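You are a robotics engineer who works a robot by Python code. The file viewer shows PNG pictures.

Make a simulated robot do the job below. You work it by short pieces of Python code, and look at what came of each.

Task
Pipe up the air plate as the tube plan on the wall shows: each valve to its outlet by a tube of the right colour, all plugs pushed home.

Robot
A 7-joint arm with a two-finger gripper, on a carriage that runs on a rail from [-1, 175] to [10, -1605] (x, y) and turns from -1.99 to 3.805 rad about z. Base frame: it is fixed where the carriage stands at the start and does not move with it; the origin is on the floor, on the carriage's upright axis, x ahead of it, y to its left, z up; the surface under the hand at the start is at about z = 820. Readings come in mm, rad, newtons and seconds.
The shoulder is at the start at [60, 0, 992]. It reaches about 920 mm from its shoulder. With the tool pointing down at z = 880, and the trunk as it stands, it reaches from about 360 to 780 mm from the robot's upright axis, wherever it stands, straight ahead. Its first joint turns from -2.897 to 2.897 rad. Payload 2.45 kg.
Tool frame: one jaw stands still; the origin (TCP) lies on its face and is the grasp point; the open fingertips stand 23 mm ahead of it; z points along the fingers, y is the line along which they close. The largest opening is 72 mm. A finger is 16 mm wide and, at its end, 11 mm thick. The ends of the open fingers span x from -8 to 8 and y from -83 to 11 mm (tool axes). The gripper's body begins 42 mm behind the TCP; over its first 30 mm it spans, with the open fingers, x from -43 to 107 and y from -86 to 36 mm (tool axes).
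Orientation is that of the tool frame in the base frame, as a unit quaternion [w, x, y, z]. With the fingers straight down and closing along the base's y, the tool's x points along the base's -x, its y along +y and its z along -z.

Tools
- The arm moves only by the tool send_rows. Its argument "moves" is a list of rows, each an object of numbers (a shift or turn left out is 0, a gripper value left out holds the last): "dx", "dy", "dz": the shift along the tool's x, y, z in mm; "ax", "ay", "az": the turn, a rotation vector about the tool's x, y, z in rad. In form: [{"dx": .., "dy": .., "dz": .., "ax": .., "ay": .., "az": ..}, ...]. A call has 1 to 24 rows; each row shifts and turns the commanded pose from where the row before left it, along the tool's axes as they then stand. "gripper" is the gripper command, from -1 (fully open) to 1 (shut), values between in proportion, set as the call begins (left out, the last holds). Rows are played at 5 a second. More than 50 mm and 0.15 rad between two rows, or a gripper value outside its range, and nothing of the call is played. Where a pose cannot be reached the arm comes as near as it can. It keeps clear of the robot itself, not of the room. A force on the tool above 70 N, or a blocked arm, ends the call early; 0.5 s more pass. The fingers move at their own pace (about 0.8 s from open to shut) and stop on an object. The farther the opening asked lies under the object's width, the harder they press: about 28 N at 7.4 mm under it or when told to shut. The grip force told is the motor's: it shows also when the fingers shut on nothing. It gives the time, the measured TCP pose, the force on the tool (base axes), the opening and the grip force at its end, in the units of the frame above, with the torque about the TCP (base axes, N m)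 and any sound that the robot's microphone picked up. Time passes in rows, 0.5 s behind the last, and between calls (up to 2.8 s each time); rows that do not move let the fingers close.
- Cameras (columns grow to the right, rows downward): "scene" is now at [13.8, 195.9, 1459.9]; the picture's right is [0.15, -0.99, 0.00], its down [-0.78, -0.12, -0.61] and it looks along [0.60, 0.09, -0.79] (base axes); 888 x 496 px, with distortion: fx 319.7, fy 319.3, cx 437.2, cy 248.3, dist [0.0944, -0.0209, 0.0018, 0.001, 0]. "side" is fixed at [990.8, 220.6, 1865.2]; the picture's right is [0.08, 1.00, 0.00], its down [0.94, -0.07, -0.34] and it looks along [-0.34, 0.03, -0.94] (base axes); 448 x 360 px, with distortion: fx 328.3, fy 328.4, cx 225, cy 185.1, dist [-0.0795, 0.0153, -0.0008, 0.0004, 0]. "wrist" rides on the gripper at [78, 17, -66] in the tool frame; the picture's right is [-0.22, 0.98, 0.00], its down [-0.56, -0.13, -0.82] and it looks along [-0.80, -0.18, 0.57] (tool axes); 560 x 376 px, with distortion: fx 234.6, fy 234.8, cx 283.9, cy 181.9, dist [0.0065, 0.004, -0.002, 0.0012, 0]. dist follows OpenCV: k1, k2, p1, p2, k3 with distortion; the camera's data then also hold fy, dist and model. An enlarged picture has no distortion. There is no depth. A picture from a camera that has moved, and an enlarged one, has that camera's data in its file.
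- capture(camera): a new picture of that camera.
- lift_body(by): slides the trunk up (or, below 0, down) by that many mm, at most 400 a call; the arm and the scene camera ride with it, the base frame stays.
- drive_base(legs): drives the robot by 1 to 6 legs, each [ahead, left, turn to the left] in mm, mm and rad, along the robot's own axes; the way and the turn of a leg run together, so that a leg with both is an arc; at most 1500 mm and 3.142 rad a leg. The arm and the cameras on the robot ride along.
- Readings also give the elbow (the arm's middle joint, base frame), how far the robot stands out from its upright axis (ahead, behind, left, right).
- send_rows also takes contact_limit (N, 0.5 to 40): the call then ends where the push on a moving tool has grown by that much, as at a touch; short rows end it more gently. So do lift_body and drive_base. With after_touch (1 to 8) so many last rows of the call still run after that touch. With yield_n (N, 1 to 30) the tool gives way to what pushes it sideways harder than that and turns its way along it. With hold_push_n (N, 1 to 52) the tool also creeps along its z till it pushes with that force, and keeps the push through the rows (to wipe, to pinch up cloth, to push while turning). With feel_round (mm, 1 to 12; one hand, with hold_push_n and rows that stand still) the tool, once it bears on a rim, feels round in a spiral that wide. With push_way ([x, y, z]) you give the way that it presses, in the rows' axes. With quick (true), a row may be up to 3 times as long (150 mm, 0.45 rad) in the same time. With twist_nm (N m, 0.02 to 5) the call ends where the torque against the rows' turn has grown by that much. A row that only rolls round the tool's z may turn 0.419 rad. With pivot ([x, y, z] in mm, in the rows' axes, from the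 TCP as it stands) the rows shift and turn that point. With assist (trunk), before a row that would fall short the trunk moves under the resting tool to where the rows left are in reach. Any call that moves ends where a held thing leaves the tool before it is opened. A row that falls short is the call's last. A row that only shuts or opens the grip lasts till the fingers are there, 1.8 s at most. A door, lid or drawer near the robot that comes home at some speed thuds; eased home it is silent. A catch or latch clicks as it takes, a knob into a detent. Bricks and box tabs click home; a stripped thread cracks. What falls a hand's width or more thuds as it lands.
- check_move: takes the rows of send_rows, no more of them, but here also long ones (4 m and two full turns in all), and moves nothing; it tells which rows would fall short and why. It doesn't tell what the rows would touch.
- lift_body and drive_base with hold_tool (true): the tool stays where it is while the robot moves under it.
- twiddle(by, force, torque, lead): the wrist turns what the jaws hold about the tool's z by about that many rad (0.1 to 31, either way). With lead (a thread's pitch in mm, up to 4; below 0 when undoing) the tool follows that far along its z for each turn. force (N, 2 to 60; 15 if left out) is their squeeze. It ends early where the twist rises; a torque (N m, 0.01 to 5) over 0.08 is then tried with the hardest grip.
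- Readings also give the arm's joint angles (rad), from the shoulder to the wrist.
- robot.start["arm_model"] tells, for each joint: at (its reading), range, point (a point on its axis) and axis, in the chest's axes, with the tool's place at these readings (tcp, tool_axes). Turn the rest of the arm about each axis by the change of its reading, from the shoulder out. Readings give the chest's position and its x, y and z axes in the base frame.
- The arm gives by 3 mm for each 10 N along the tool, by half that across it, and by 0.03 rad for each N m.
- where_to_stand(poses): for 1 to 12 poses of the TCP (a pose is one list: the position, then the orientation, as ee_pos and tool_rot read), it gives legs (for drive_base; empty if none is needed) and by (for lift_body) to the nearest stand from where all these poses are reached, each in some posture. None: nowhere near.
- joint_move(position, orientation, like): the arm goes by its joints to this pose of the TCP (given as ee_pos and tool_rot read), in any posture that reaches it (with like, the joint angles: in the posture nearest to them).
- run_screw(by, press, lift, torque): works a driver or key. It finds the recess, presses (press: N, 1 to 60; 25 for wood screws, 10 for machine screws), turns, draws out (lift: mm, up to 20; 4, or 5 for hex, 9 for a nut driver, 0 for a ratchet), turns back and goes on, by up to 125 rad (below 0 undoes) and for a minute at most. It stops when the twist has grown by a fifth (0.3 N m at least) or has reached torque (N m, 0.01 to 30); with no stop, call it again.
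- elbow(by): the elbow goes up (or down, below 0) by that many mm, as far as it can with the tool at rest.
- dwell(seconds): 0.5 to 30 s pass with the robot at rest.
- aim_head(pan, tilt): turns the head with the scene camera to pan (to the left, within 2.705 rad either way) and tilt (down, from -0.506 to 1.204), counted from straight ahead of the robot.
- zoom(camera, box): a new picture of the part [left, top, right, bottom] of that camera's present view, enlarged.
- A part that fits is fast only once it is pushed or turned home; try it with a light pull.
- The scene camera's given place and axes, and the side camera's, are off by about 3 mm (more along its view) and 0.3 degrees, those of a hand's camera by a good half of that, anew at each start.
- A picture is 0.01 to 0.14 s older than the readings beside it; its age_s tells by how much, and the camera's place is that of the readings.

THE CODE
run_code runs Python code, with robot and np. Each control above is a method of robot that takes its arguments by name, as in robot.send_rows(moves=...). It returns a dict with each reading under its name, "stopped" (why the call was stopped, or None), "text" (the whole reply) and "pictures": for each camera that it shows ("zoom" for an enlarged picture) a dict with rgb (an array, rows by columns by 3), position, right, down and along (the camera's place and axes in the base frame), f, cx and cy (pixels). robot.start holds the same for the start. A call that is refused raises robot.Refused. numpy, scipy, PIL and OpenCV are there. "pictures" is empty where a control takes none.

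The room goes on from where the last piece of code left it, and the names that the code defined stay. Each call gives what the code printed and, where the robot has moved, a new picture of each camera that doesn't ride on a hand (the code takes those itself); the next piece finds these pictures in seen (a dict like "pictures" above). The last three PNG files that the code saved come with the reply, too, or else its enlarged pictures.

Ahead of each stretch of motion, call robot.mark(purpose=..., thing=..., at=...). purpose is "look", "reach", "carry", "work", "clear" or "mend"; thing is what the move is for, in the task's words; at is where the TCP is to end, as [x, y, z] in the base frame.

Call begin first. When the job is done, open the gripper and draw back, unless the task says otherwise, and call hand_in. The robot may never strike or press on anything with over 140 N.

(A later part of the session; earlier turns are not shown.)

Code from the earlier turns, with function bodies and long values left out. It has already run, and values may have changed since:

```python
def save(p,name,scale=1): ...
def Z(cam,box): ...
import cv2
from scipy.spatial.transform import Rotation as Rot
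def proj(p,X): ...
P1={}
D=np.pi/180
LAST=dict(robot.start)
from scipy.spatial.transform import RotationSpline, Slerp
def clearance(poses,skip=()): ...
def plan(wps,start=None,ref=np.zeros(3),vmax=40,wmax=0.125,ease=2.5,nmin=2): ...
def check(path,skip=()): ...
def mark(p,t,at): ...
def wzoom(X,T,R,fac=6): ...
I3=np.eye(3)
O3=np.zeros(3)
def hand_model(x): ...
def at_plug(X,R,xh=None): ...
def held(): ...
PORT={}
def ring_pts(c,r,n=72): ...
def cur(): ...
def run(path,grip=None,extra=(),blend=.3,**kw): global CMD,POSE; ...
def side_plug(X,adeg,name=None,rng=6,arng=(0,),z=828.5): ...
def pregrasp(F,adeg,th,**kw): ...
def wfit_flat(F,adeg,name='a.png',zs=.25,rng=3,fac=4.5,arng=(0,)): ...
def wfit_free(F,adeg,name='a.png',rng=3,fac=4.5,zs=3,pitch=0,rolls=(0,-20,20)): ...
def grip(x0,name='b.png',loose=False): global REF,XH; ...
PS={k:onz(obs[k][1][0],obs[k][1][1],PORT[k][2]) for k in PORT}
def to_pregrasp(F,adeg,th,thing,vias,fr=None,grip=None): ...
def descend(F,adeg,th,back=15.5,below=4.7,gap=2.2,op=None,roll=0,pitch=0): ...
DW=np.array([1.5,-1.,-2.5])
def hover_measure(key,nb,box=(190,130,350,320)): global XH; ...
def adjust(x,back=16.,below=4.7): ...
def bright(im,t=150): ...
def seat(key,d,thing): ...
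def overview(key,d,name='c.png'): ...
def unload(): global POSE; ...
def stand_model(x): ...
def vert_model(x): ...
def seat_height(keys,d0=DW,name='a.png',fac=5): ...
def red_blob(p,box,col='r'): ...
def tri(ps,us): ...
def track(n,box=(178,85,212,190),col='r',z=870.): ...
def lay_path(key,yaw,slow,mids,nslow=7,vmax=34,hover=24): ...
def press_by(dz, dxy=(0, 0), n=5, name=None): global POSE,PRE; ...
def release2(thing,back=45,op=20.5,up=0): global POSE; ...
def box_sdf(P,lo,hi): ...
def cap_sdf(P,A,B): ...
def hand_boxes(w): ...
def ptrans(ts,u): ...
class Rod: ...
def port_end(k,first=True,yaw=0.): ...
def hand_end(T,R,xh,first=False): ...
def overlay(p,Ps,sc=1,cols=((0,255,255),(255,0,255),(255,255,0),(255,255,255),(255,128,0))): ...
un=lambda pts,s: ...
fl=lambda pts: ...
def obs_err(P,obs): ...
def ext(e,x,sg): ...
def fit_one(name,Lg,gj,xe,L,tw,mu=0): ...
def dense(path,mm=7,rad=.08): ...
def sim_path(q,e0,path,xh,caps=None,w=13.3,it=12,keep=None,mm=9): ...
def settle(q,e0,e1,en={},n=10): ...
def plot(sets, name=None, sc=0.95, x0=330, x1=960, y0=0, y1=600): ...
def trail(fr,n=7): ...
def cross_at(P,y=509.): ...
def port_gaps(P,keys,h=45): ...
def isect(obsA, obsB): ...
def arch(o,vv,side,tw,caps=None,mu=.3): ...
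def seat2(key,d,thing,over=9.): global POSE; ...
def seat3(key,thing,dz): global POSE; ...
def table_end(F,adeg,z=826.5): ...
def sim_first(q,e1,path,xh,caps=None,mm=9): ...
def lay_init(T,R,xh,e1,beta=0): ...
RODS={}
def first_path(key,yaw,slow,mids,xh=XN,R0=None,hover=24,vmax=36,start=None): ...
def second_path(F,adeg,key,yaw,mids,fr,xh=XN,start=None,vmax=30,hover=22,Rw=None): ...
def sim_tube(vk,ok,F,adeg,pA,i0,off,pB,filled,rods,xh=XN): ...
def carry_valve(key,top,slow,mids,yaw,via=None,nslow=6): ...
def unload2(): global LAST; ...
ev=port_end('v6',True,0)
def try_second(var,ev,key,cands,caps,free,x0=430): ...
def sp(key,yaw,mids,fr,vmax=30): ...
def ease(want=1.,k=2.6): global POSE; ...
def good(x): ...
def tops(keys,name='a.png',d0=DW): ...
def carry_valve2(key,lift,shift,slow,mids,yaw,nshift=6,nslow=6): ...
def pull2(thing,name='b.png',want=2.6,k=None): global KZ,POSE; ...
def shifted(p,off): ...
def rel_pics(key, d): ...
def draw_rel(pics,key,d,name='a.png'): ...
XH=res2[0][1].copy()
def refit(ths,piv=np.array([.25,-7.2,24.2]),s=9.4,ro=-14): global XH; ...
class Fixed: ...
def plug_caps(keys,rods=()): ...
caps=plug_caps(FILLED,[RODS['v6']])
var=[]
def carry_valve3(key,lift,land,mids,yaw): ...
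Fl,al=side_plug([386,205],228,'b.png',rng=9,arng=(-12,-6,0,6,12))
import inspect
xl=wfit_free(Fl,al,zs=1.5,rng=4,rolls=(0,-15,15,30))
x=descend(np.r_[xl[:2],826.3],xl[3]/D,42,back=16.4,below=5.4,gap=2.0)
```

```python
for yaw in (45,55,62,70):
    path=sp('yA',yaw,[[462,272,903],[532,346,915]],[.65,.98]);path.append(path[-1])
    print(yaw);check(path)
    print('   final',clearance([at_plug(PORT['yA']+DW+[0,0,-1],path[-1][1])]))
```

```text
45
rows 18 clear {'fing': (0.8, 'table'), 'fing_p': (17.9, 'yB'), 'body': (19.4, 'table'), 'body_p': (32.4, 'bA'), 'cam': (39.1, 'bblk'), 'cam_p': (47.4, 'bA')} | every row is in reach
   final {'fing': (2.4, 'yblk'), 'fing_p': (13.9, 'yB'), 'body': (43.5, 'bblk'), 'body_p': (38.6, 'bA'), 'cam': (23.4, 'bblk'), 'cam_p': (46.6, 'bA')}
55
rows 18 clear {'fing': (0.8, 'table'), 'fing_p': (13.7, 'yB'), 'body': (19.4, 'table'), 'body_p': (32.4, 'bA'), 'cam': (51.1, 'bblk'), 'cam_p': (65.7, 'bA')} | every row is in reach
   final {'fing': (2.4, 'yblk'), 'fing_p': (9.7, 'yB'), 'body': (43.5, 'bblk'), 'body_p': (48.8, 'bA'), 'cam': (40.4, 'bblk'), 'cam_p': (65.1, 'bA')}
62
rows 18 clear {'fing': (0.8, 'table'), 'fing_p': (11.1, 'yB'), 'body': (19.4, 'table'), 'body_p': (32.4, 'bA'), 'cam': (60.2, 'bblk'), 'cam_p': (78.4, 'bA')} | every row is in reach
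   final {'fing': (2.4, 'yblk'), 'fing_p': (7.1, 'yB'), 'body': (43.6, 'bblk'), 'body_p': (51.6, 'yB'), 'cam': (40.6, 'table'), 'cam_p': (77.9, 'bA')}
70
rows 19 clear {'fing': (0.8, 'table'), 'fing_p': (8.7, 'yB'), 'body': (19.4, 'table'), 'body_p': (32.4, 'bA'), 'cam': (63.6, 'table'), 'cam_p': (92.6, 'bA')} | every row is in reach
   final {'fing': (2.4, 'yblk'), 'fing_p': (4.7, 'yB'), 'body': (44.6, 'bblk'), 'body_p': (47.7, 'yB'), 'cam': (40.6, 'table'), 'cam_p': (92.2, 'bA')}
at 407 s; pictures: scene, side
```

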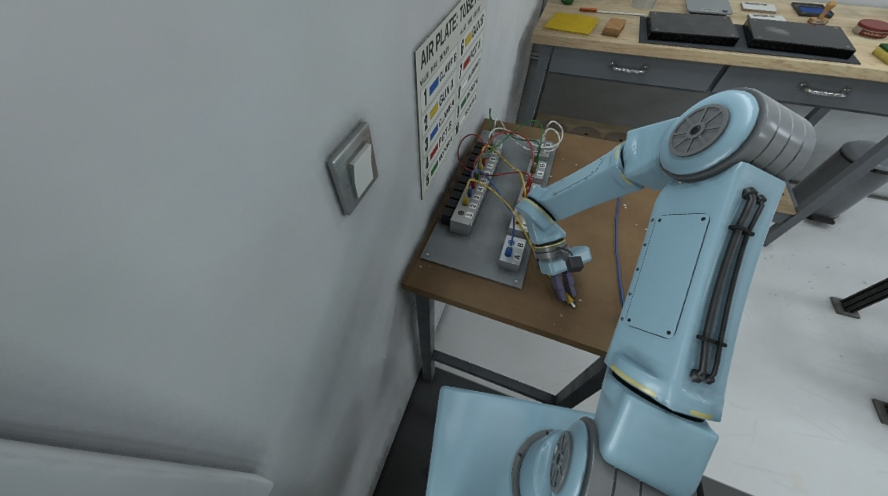

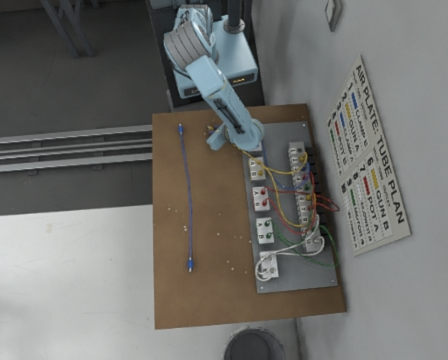

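```python
path=sp('yA',54,[[462,272,903],[532,346,915]],[.65,.98]);path.append(path[-1])
mark('carry','loose plug of the yellow tube to GUN A',path[-1][0]);r=run(path)
d,u,v,sc,h,l=hover_measure('yA',[],box=(200,110,350,240))
```

```text
clock 410.3 | pos [538.9, 359.4, 904.3] | force [0.7, 0.0, -0.3] | torque [0.03, 0.0, 0.01] | width 13.6 | force 27.8 | joint angles [0.572, 0.672, 0.723, 2.157, -0.695, -0.152, -0.033]
   err [-0.1  0.7 -0.8] [-0.27  0.03 -0.39]
  now back 17.16 below 4.63 y -7.10 th 43.40 side 0.25 roll -2.8 (0.043, 82)
  d [ 1.55 -0.14 -1.68] (0.593, [0.89]) F-port [ 0.07 -0.79 20.85] axis [-0.005 -0.012 -1.   ]
  overhead: along -0.04 lateral -0.98 (shift 0.55 -0.45) score 45
at 410 s; pictures: scene, side, a.png, c.png, b.png
```

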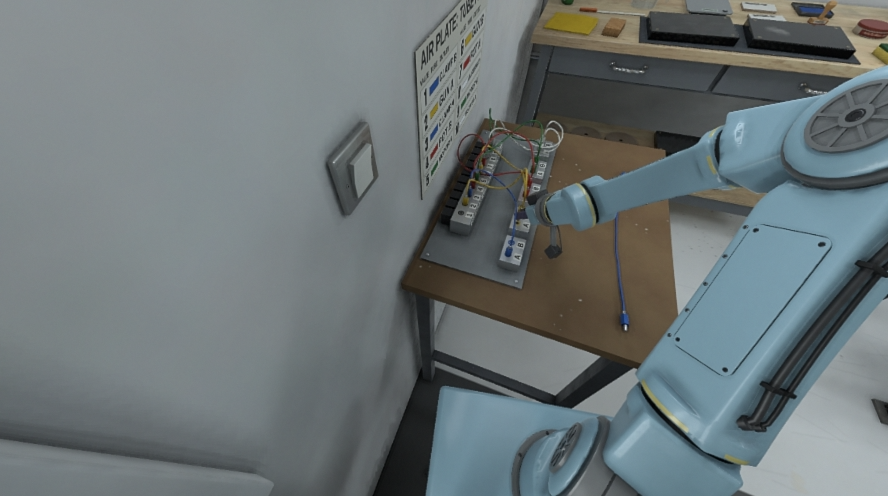

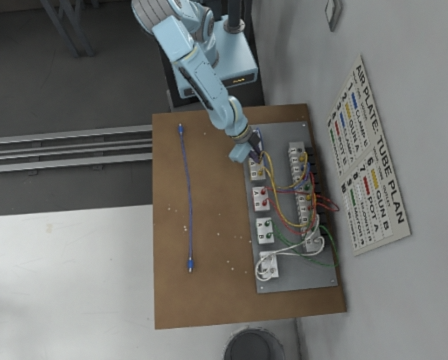

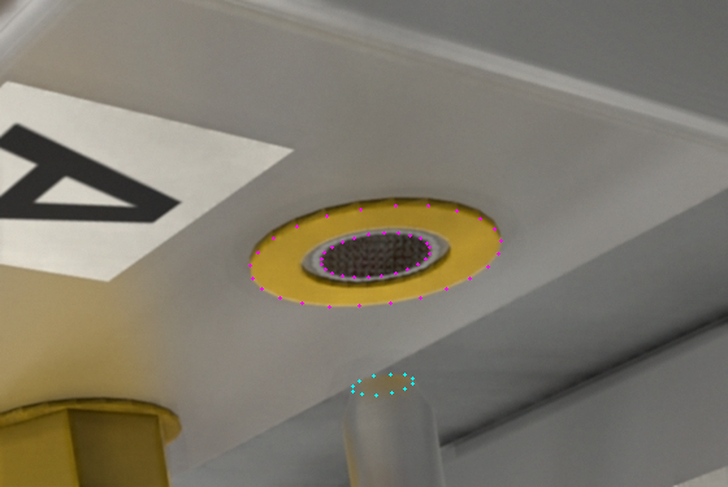

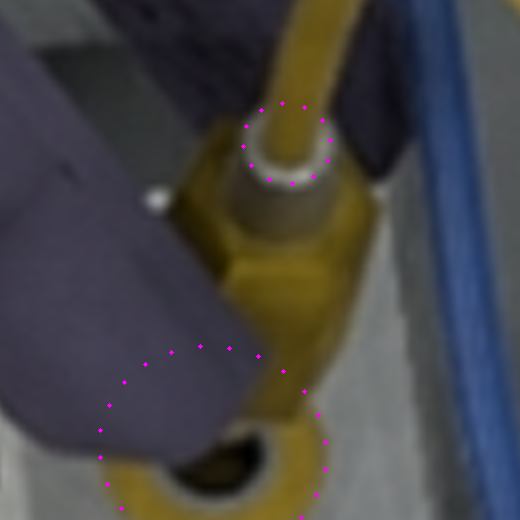

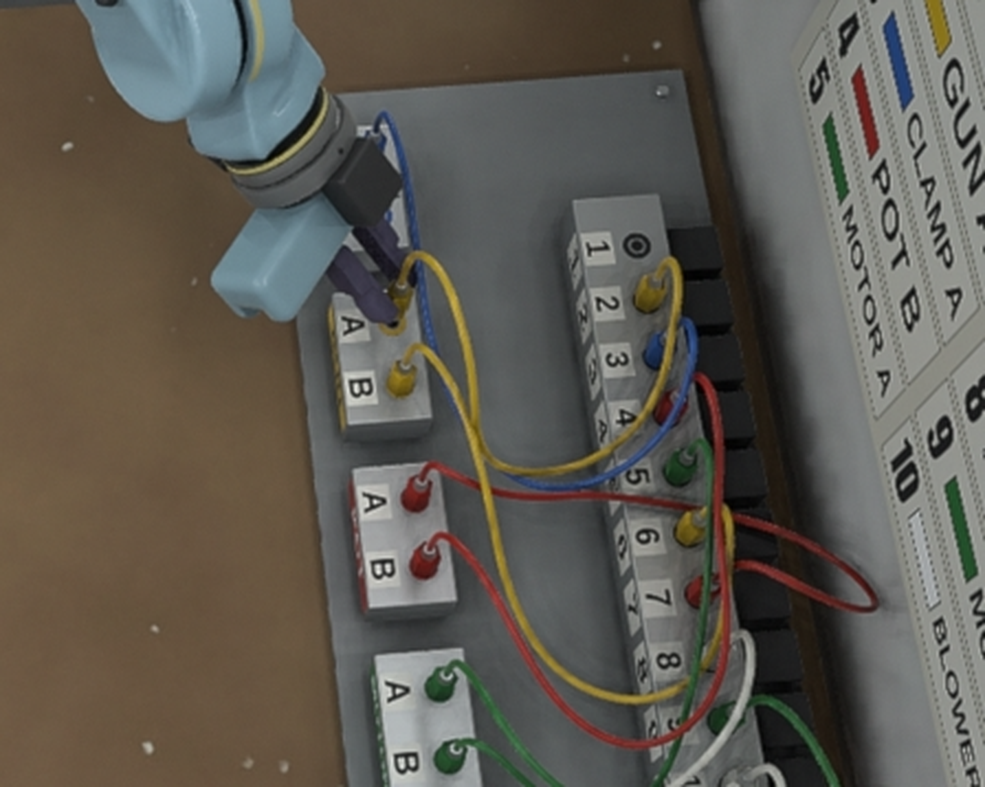

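```python
ok=seat2('yA',d-h*u*.6,'yellow plug into GUN A',over=6.5);print(ok)
save(wzoom(hand_model(XH)[0],O3,I3,4),'b.png',1.3)
```

```text
clock 411.4 | pos [539.0, 359.9, 893.2] | force [-0.5, 1.1, 1.4] | torque [0.06, -0.01, 0.05] | width 13.6 | force 27.6 | joint angles [0.541, 0.686, 0.677, 2.162, -0.674, -0.194, -0.04]
   err [0.3 0.4 1.2] [0.11 0.17 0.19]
clock 412.8 | pos [538.4, 358.6, 883.5] | force [-3.1, -0.2, 13.4] | torque [0.11, -0.09, 0.04] | width 13.6 | force 28.0 | joint angles [0.51, 0.7, 0.634, 2.168, -0.648, -0.241, -0.049]
    None ['heard: snap']
   preload 4.8
clock 414.1 | pos [538.6, 358.8, 883.6] | force [-0.3, 0.7, 0.3] | torque [0.07, -0.01, -0.01] | width 13.6 | force 28.0 | joint angles [0.511, 0.696, 0.639, 2.166, -0.651, -0.229, -0.047]
    None ['mean force: [0.18, 0.51, -0.3]']
   k 2.63 up 6.1
clock 414.8 | pos [538.6, 358.8, 883.7] | force [-0.3, 0.1, -3.5] | torque [-0.01, 0.04, -0.02] | width 13.6 | force 27.7 | joint angles [0.511, 0.696, 0.641, 2.164, -0.653, -0.222, -0.047]
    None ['mean force: [-0.08, -0.44, -3.36]']
HOLDS
True
at 415 s; pictures: scene, side, b.png
```

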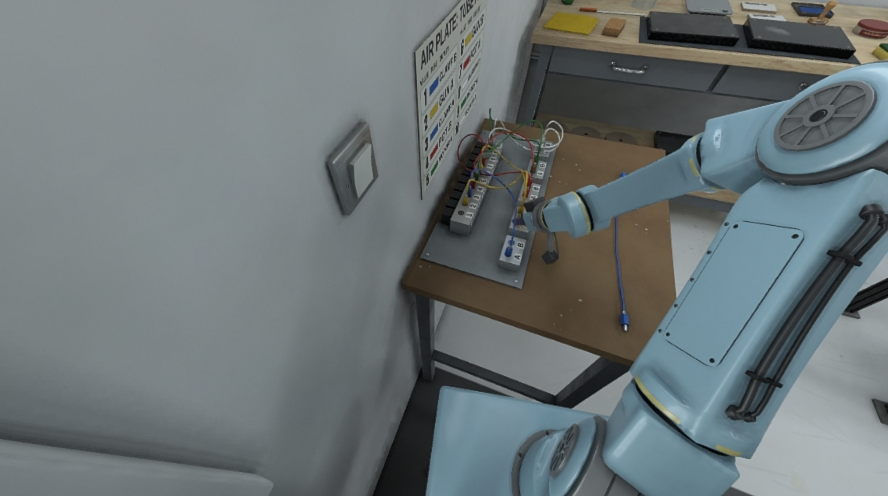

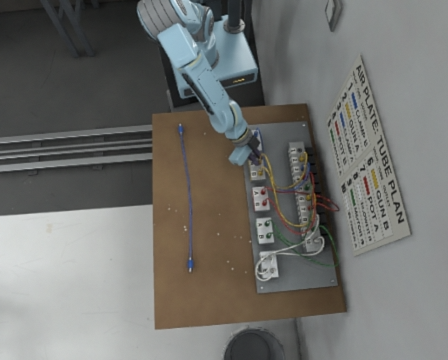

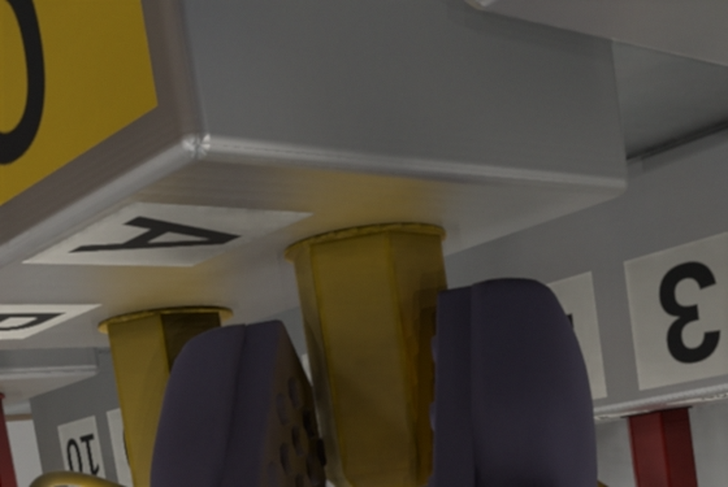

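```python
r=release2('yellow plug in GUN A',back=45,up=0)
tops(['yA','yB'],'a.png')
Fb,ab=side_plug(np.array([379,111,828.5]),183,'b.png',rng=6,arng=(-6,0,6))
print(Fb,ab)
save(Z('side',[150,100,350,300]),'c.png',2.0)
```

```text
clock 416.3 | pos [519.7, 336.9, 918.2] | force [0.1, 0.9, 0.7] | torque [0.01, -0.01, -0.01] | width 20.5 | force 0.0 | joint angles [0.691, 0.632, 0.803, 2.231, -0.735, -0.141, -0.024]
   err [0.9 1.  1.2] [-0.14  0.05 -0.02]
  side plug [377.1 105.1 828.5] 185.0 (0.071, 107)
[378.02960761 105.07014581 826.49995986] 184.95604476301423
at 416 s; pictures: scene, side, a.png, b.png, c.png
```

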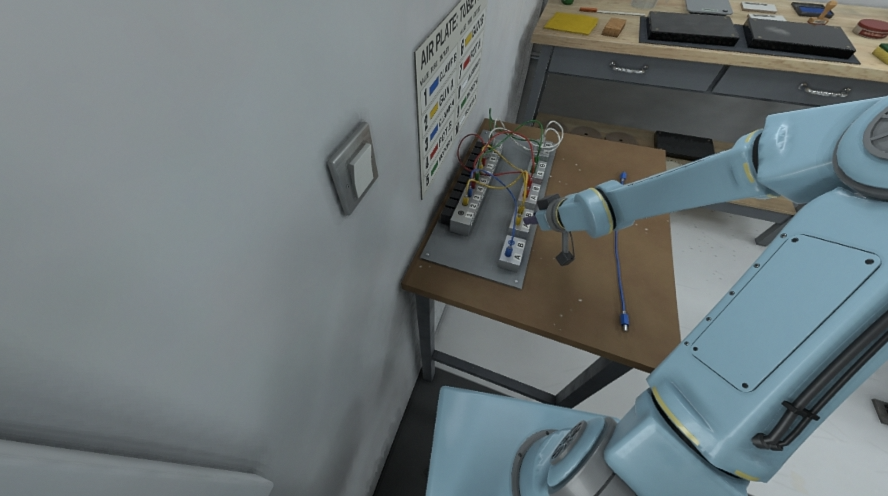

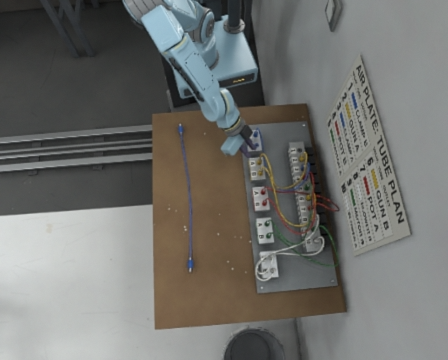

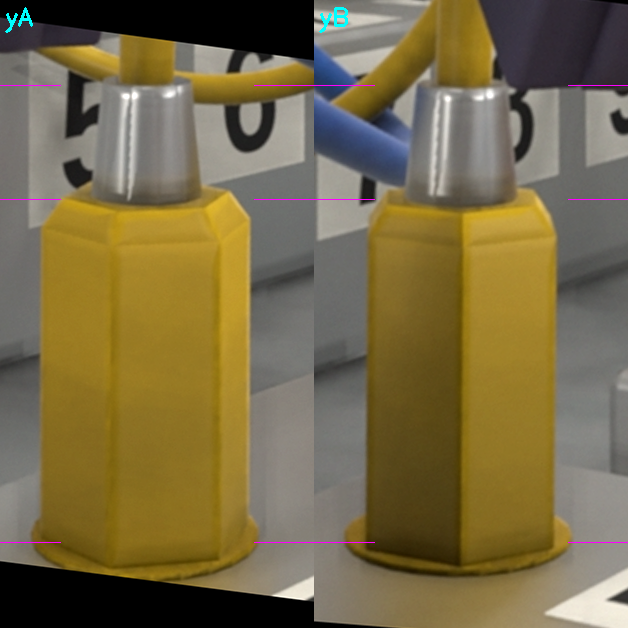

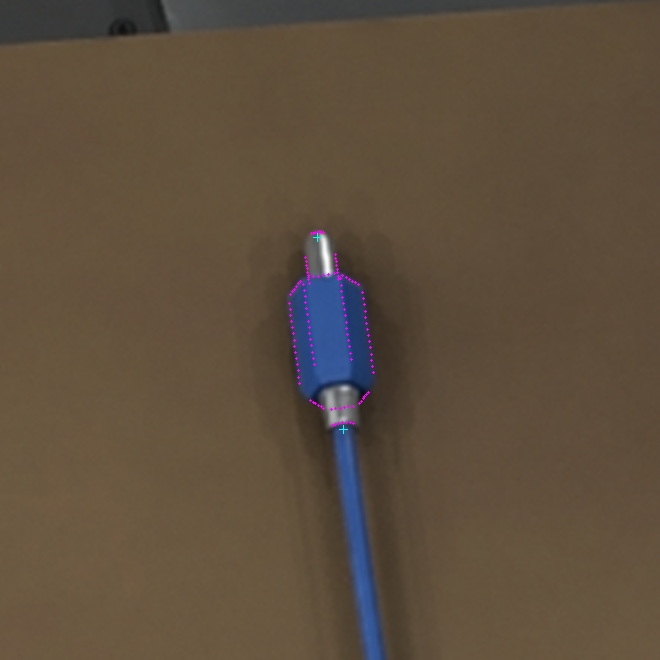

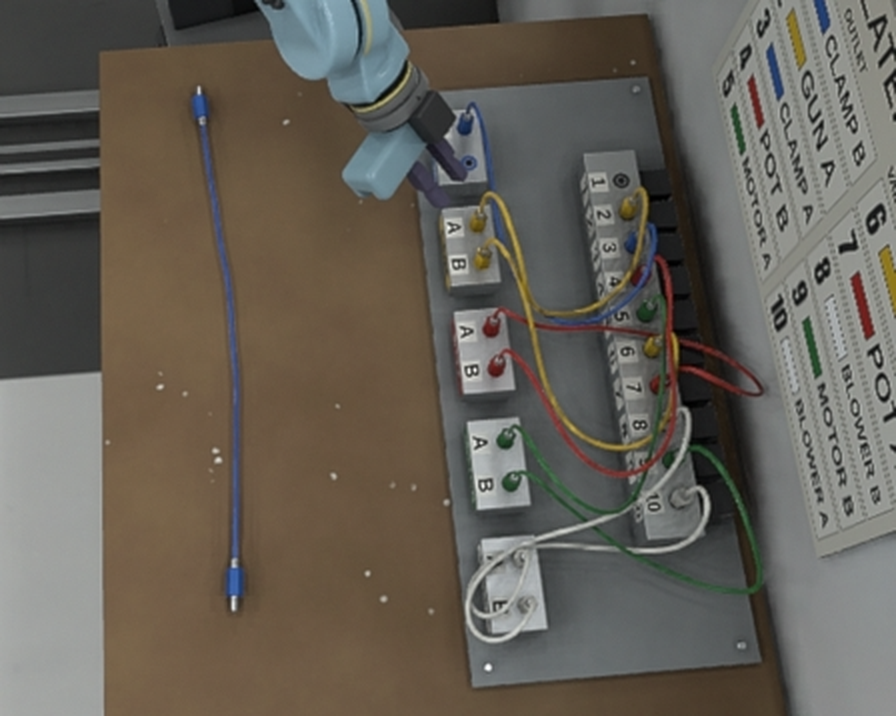

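```python
Tp,Rg,Tg=pregrasp(Fb,ab,43,back=15.5,below=4.7)
T,R=cur();Rm=Slerp([0,1],Rot.from_matrix(np.array([R,Rg])))
path=plan([(np.array(v,float),Rm(f).as_matrix()) for v,f in zip([[492,285,940],[440,160,925]],[.2,.8])]+[(Tp,Rg)],ref=np.array([0,-7,20.]),ease=2);path.append(path[-1])
check(path)
cl=clearance(path)
if min(v[0] for v in cl.values())>12:
    mark('reach','near plug of the last blue tube',Tg);r=run(path)
    Fw_,aw_=wfit_flat(Fb,ab,rng=4)
```

```text
rows 17 clear {'fing': (27.8, 'table'), 'fing_p': (22.7, 'yA'), 'body': (47.2, 'table'), 'body_p': (61.1, 'bA'), 'cam': (75.3, 'bblk'), 'cam_p': (88.6, 'bA')} | every row is in reach
clock 419.8 | pos [421.0, 119.1, 867.1] | force [-0.2, 0.1, 0.2] | torque [-0.01, -0.04, 0.0] | width 20.5 | force 0.0 | joint angles [0.742, 0.862, 0.606, 1.876, -0.96, 1.71, -0.246]
   err [ 1.1  1.1 -2.2] [ 0.57 -0.05 -0.21]
  wrist plug [377.6 105.1 827.2] 184.5 (0.045, 80)  free z [377.8 105.3 828. ] (0.025, 80)
at 420 s; pictures: scene, side, a.png
```

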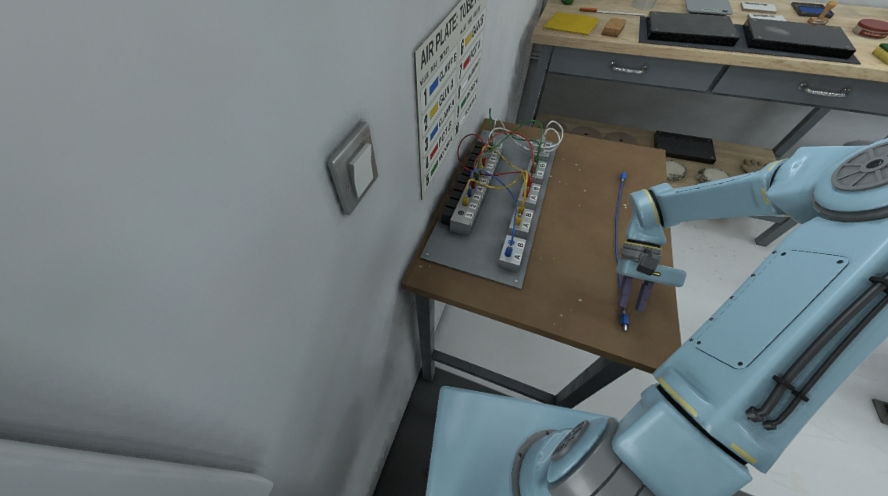

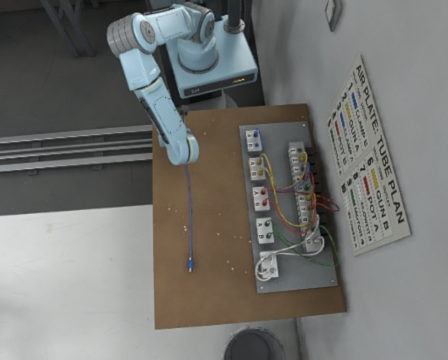

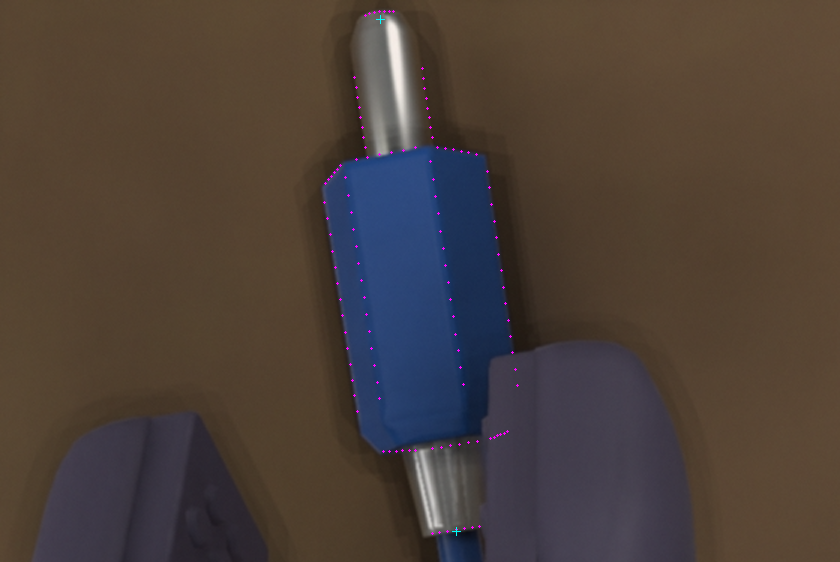

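```python
x=descend(np.r_[Fw_[:2],826.9],aw_,42,back=16.4,below=5.4,gap=2.0)
print(good(x))
if good(x): grip(x)
```

```text
clock 421.6 | pos [406.1, 117.2, 841.7] | force [0.2, 0.0, 1.1] | torque [0.02, 0.0, -0.01] | width 20.5 | force 0.1 | joint angles [0.752, 0.906, 0.602, 1.925, -0.974, 1.639, -0.169]
   err [ 1.2  0.4 -1.1] [-0.16 -0.42  0.52]
  between back 16.04 below 5.98 y -8.49 th 42.44 side 0.16 roll 0.3 (0.03, 99)
True
clock 422.4 | pos [406.2, 117.2, 841.6] | force [0.3, -0.1, -0.2] | torque [0.0, 0.04, 0.02] | width 14.0 | force 28.5 | joint angles [0.749, 0.908, 0.599, 1.92, -0.976, 1.651, -0.175]
    None ['mean force: [-0.07, 0.08, 0.3]']
  gripped back 16.11 below 6.04 y -7.11 th 42.28 side 0.10 roll -0.9 (0.026, 82)
at 422 s; pictures: scene, side, a.png, b.png
```

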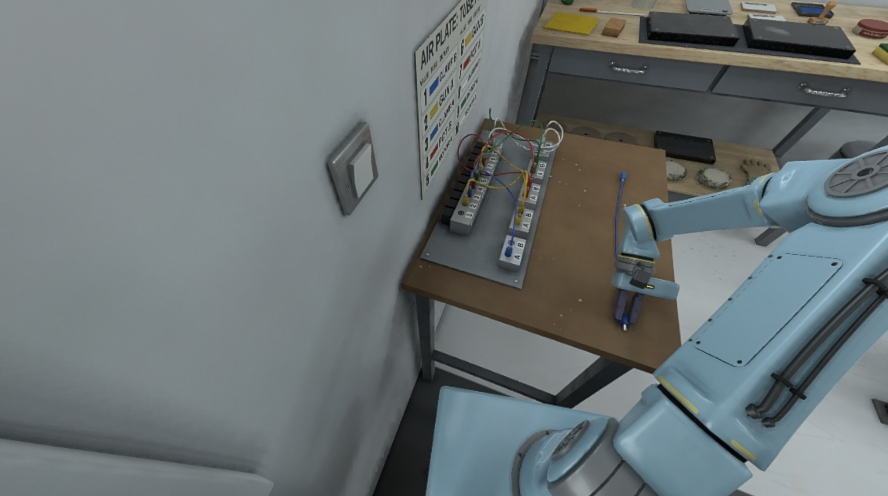

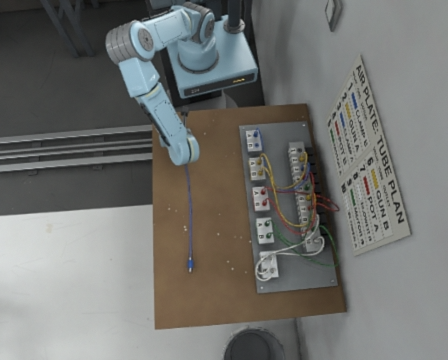

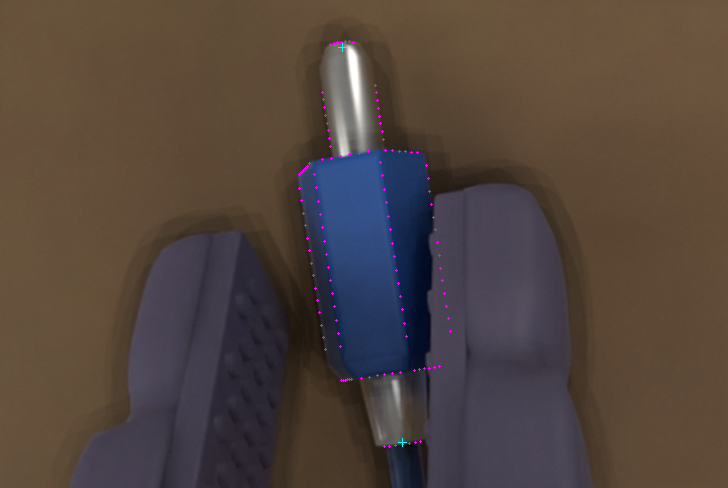

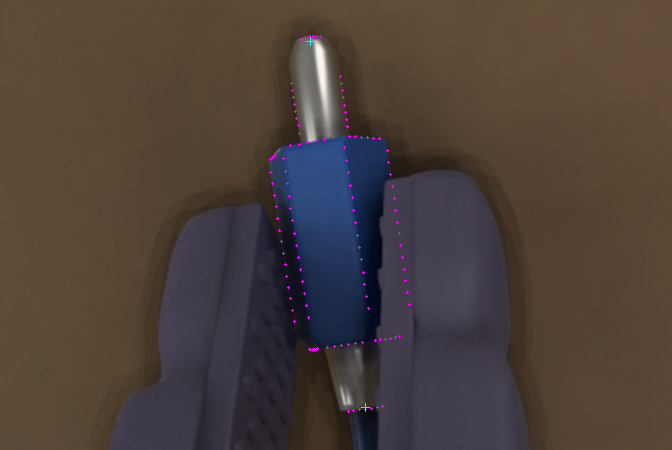

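```python
Ff,af=side_plug(np.array([865,135,828.5]),0,'a.png',rng=9,arng=(-8,-4,0,4,8))
print(Ff,af,np.linalg.norm(Ff[:2]-held()[0][:2]))
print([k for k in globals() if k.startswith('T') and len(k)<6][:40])
for yaw in (24,28):
    pa,pb,pc=carry_valve3('v1',lift=[400,120],land=[400,200],mids=[[440,250,1145],[475,335,1070],[503,432,992]],yaw=yaw)
print(LAST.get('elbow'), [k for k in LAST.keys()])
```

```text
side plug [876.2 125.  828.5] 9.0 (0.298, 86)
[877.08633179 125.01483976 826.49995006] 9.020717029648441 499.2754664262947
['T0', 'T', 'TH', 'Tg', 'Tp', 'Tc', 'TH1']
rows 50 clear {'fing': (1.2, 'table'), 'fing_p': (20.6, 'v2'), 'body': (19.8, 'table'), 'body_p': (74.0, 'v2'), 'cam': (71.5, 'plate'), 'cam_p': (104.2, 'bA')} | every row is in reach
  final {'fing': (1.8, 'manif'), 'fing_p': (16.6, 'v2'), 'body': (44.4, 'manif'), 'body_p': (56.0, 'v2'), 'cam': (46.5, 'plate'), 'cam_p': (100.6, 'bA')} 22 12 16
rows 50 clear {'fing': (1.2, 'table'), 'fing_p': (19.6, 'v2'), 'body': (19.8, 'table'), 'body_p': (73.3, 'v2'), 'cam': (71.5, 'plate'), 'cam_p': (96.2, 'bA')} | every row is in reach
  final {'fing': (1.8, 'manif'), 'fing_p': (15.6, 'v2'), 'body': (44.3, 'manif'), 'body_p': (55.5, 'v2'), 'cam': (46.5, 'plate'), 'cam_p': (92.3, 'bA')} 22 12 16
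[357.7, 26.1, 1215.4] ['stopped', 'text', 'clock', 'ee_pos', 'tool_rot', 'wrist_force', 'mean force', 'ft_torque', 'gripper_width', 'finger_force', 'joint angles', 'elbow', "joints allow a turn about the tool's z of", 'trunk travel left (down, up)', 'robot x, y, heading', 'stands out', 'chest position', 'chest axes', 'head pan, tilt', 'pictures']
at 422 s; pictures: scene, side, a.png
```

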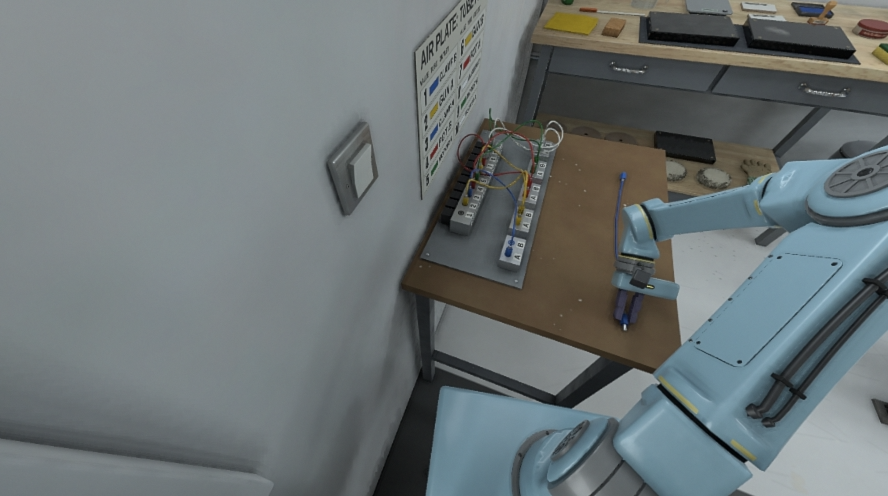

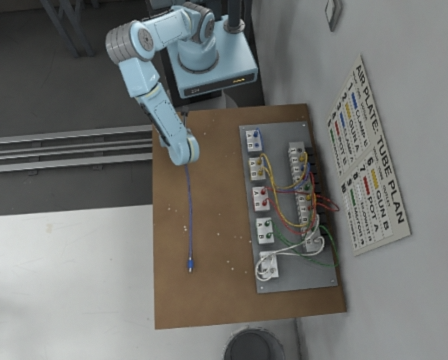

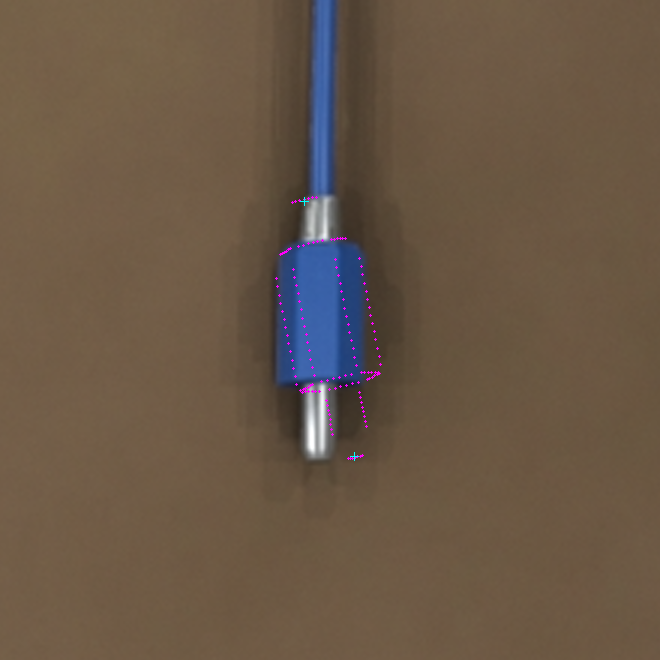

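```python
pa,pb,pc=carry_valve3('v1',lift=[400,120],land=[400,200],mids=[[440,250,1145],[475,335,1070],[503,432,992]],yaw=26)
mark('carry','blue plug to valve 1',pc[-1][0])
r=run(pa,blend=0);print(r['elbow'])
if not r['stopped']:
    r=run(pb,blend=0);print(r['elbow'])
    if not r['stopped']:
        r=run(pc);print(r['elbow'])
        d,u,v,sc,h,l=hover_measure('v1',[],box=(170,95,350,240))
```

```text
rows 50 clear {'fing': (1.2, 'table'), 'fing_p': (20.1, 'v2'), 'body': (19.8, 'table'), 'body_p': (73.6, 'v2'), 'cam': (71.5, 'plate'), 'cam_p': (100.2, 'bA')} | every row is in reach
  final {'fing': (1.8, 'manif'), 'fing_p': (16.1, 'v2'), 'body': (44.3, 'manif'), 'body_p': (55.7, 'v2'), 'cam': (46.5, 'plate'), 'cam_p': (96.4, 'bA')} 22 12 16
clock 427.1 | pos [385.8, 127.1, 1222.9] | force [-0.4, 0.8, -1.3] | torque [-0.01, 0.0, 0.02] | width 14.0 | force 27.9 | joint angles [1.21, -0.426, 0.431, 2.135, 0.489, 1.038, -1.244]
   err [ 1.6  1.1 -1.9] [-0.32  0.07 -0.32]
[-2.5, 310.0, 1375.3]
clock 431.2 | pos [401.0, 207.4, 1209.3] | force [0.5, -0.4, -0.1] | torque [0.04, 0.0, -0.01] | width 14.0 | force 27.7 | joint angles [0.675, -0.38, 0.351, 2.161, 0.204, 0.742, -0.588]
   err [ 2.8  1.4 -2.5] [-0.32  0.07 -0.32]
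[-39.4, 249.9, 1383.8]
clock 435.6 | pos [510.5, 508.2, 920.3] | force [-0.1, -0.4, -0.3] | torque [-0.04, 0.01, -0.01] | width 14.0 | force 27.9 | joint angles [0.091, 0.674, 0.742, 2.08, -2.222, 0.675, 1.848]
   err [ 2.8  1.3 -1.4] [-0.23  0.44 -0.44]
[329.3, 242.3, 1290.9]
  now back 16.29 below 6.18 y -7.20 th 42.67 side 0.08 roll -0.9 (0.034, 84)
  d [ 2.05  0.13 -0.7 ] (1.163, [0.68]) F-port [-2.000e-02 -1.080e+00  2.158e+01] axis [-0.011 -0.006 -1.   ]
  overhead: along 1.72 lateral -2.02 (shift 2.20 -1.05) score 29
at 436 s; pictures: scene, side, a.png, c.png, b.png
```

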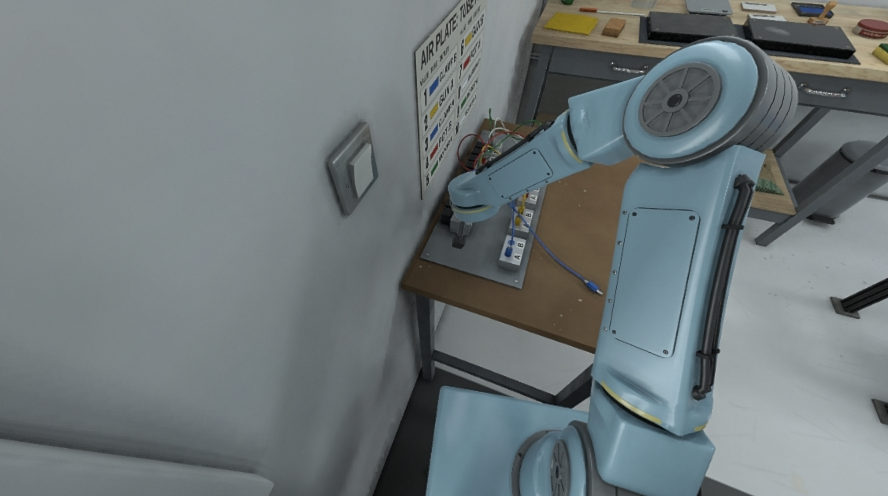

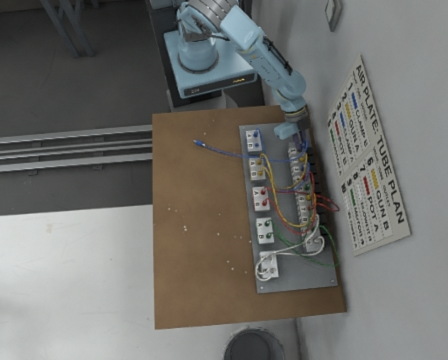

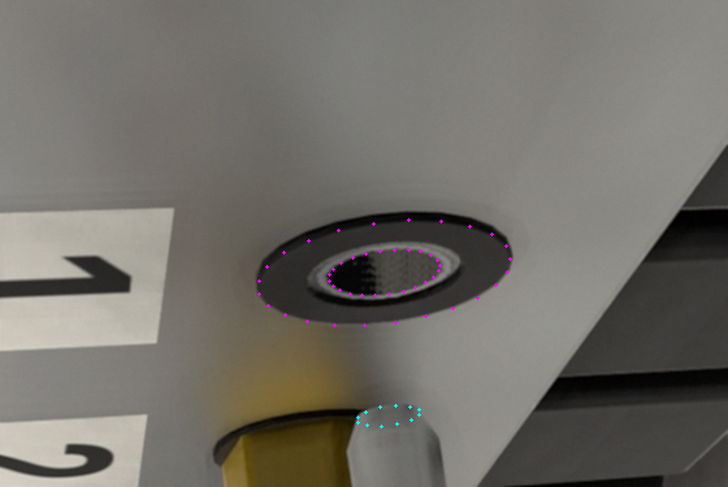

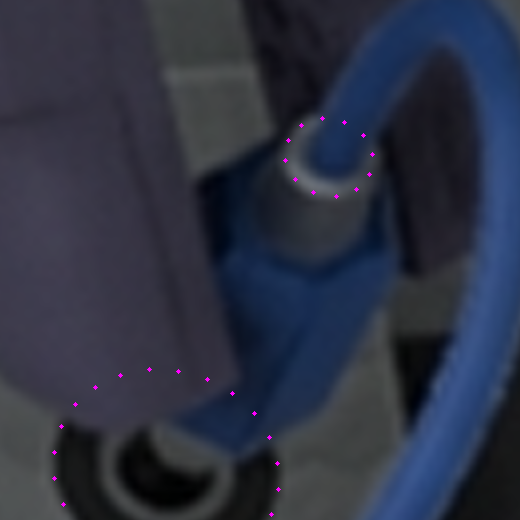

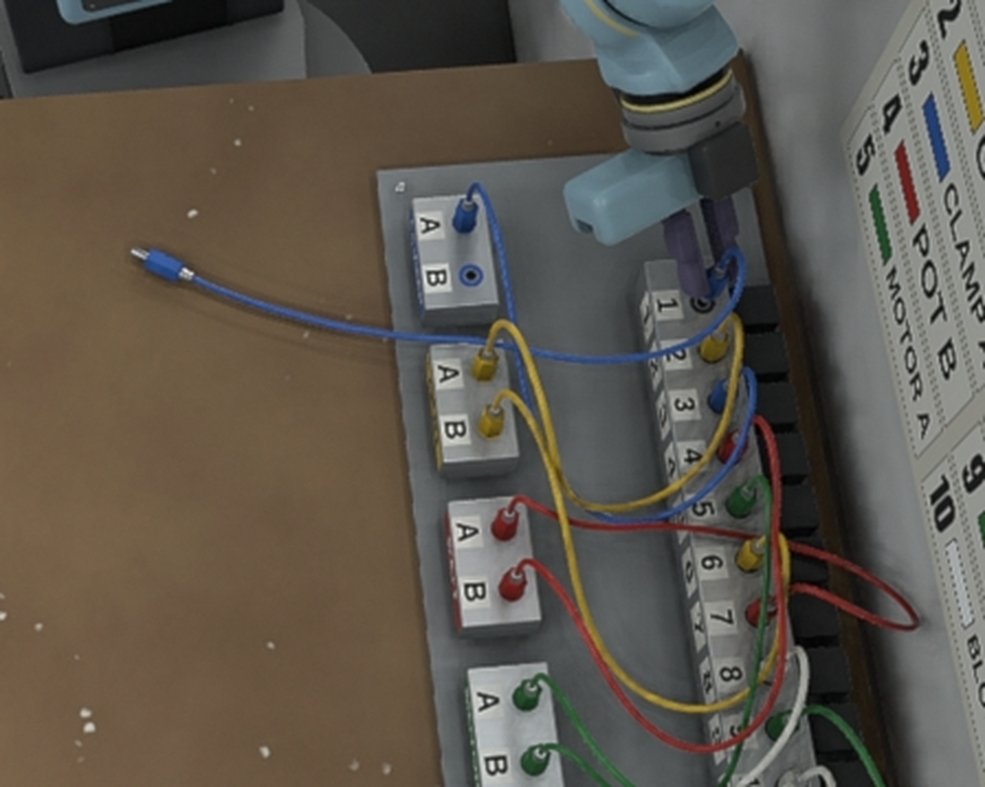

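```python
print(PORT['v1'],PORT['v2'],PS['v1'],PS['v2'],P1['v1'],P1['v2'])
T,R=cur();save(bright(wzoom(PORT['v1']+DW+[10,0,5],T,R,2.2)['rgb'],130),'a.png',1.6)
```

```text
[523.12330459 508.21334956 872.46363885] [557.12251851 508.44454778 872.46363885] [523.1480252  508.08871348 872.46363885] [557.04193359 508.19139855 872.46363885] [523.16303443 508.18586012 872.58639151] [557.04867083 508.35532715 872.62713861]
at 436 s; pictures: a.png
```

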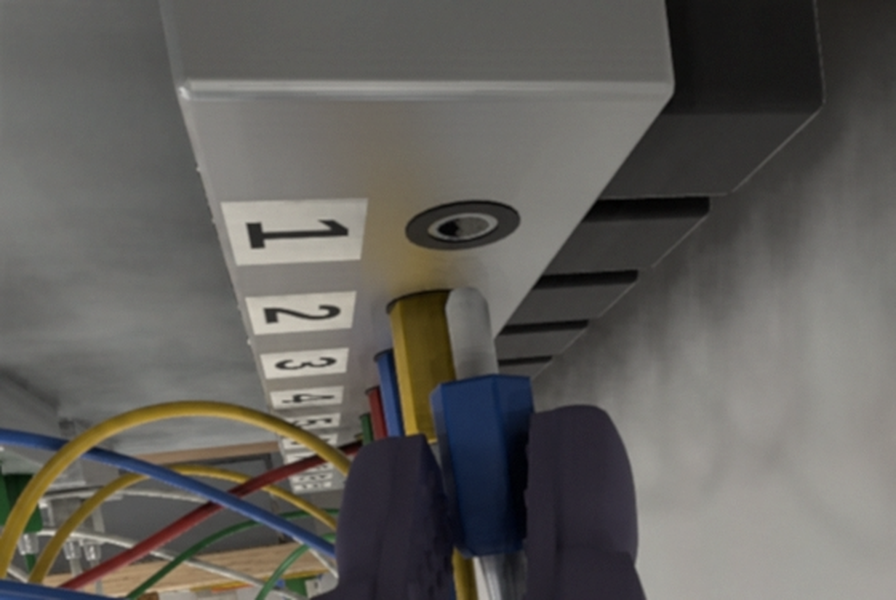

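```python
T,R=cur();pz1=wzoom(PORT['v1']+d,T,R,6);pz2=wzoom(PORT['v2']+d,T,R,6)
cam=pz1['position'];ray=PORT['v1']+d-cam;print(np.linalg.norm(ray));ray/=np.linalg.norm(ray);print(ray)
ims=[]
for t in (-1.2,0,1.2,2.4):
    row=[]
    for pz,k in ((pz1,'v1'),(pz2,'v2')):
        s=2.2;im=cv2.resize(bright(pz['rgb'],170),None,fx=s,fy=s,interpolation=cv2.INTER_CUBIC)
        for rr,hh in ((8,0),(8,-.6),(3.5,-.2)):
            for q in (proj(pz,ring_pts(PORT[k]+d+ray*t+[0,0,hh],rr,36)[0])+.5)*s-.5: cv2.circle(im,(int(round(q[0])),int(round(q[1]))),1,(255,0,255) if hh>-.5 else (0,255,255),-1)
        c=((proj(pz,PORT[k]+d)+.5)*s).astype(int);im=im[c[1]-120:c[1]+120,c[0]-260:c[0]+260].copy();cv2.putText(im,str(t),(5,25),cv2.FONT_HERSHEY_SIMPLEX,.8,(255,0,0),2);row.append(im)
    ims.append(np.hstack(row))
save(np.vstack(ims),'a.png')
pics=rel_pics('v1',d);draw_rel(pics,'v1',d,'b.png')
```

```text
129.60132883433607
[ 0.90986424  0.21603144 -0.354228  ]
at 436 s; pictures: a.png, b.png
```

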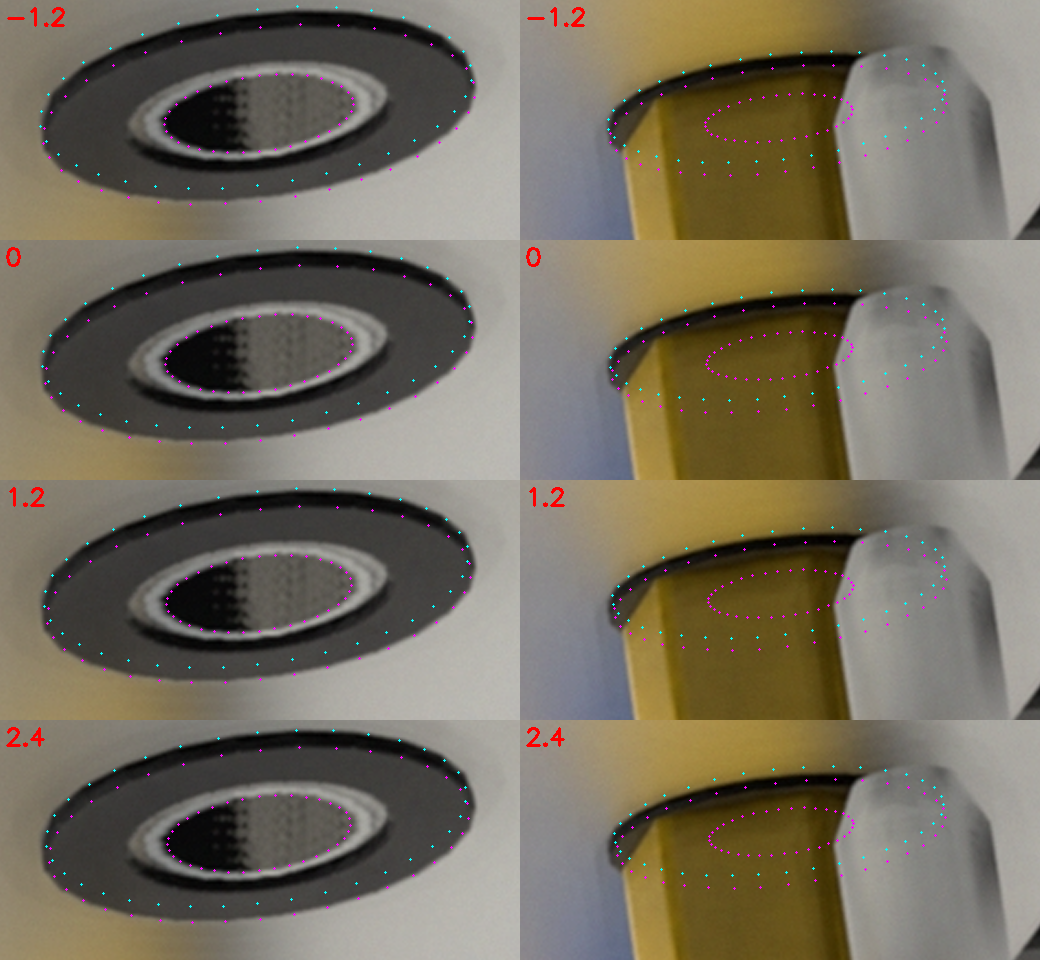

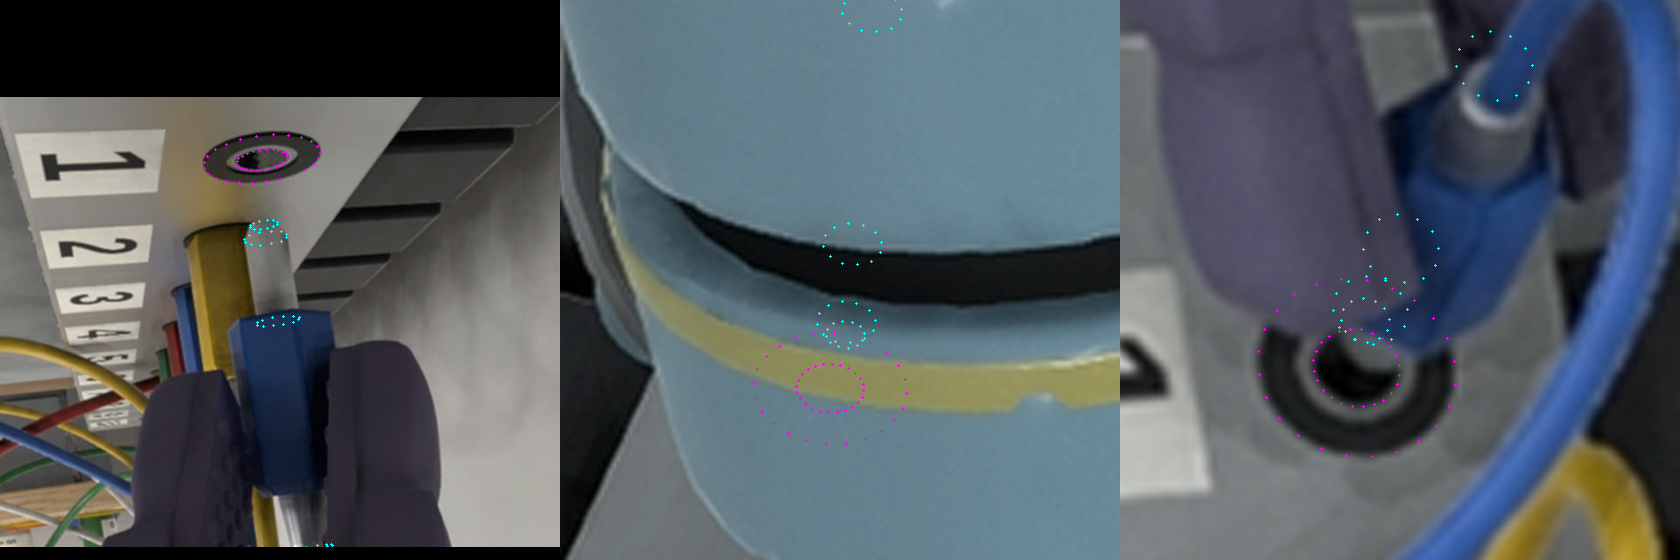

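```python
d2=d-ray*1.8;print(d2)
ok=seat2('v1',d2,'blue plug into valve 1',over=7.5);print(ok)
save(wzoom(hand_model(XH)[0],O3,I3,4),'b.png',1.3)
```

```text
[ 0.41477065 -0.2560738  -0.06409812]
clock 436.8 | pos [509.2, 508.4, 906.4] | force [-1.1, 2.7, 3.1] | torque [0.06, -0.03, 0.02] | width 14.0 | force 27.5 | joint angles [0.091, 0.703, 0.744, 2.093, -2.285, 0.705, 1.887]
   err [ 2.3  0.4 -1.9] [ 0.13 -0.08  0.03]
clock 438.2 | pos [507.9, 508.9, 897.2] | force [1.1, 1.7, 19.8] | torque [0.06, -0.22, 0.02] | width 14.0 | force 27.7 | joint angles [0.089, 0.731, 0.745, 2.1, -2.351, 0.744, 1.918]
    None ['heard: snap']
   preload 6.3
clock 439.5 | pos [508.4, 508.9, 897.5] | force [-0.5, 1.7, -1.6] | torque [0.12, 0.03, 0.05] | width 14.0 | force 27.9 | joint angles [0.093, 0.724, 0.745, 2.094, -2.318, 0.721, 1.901]
    None ['mean force: [-0.44, 2.45, -2.45]']
   k 2.44 up 9.2
HOLDS
True
at 440 s; pictures: scene, side, b.png
```

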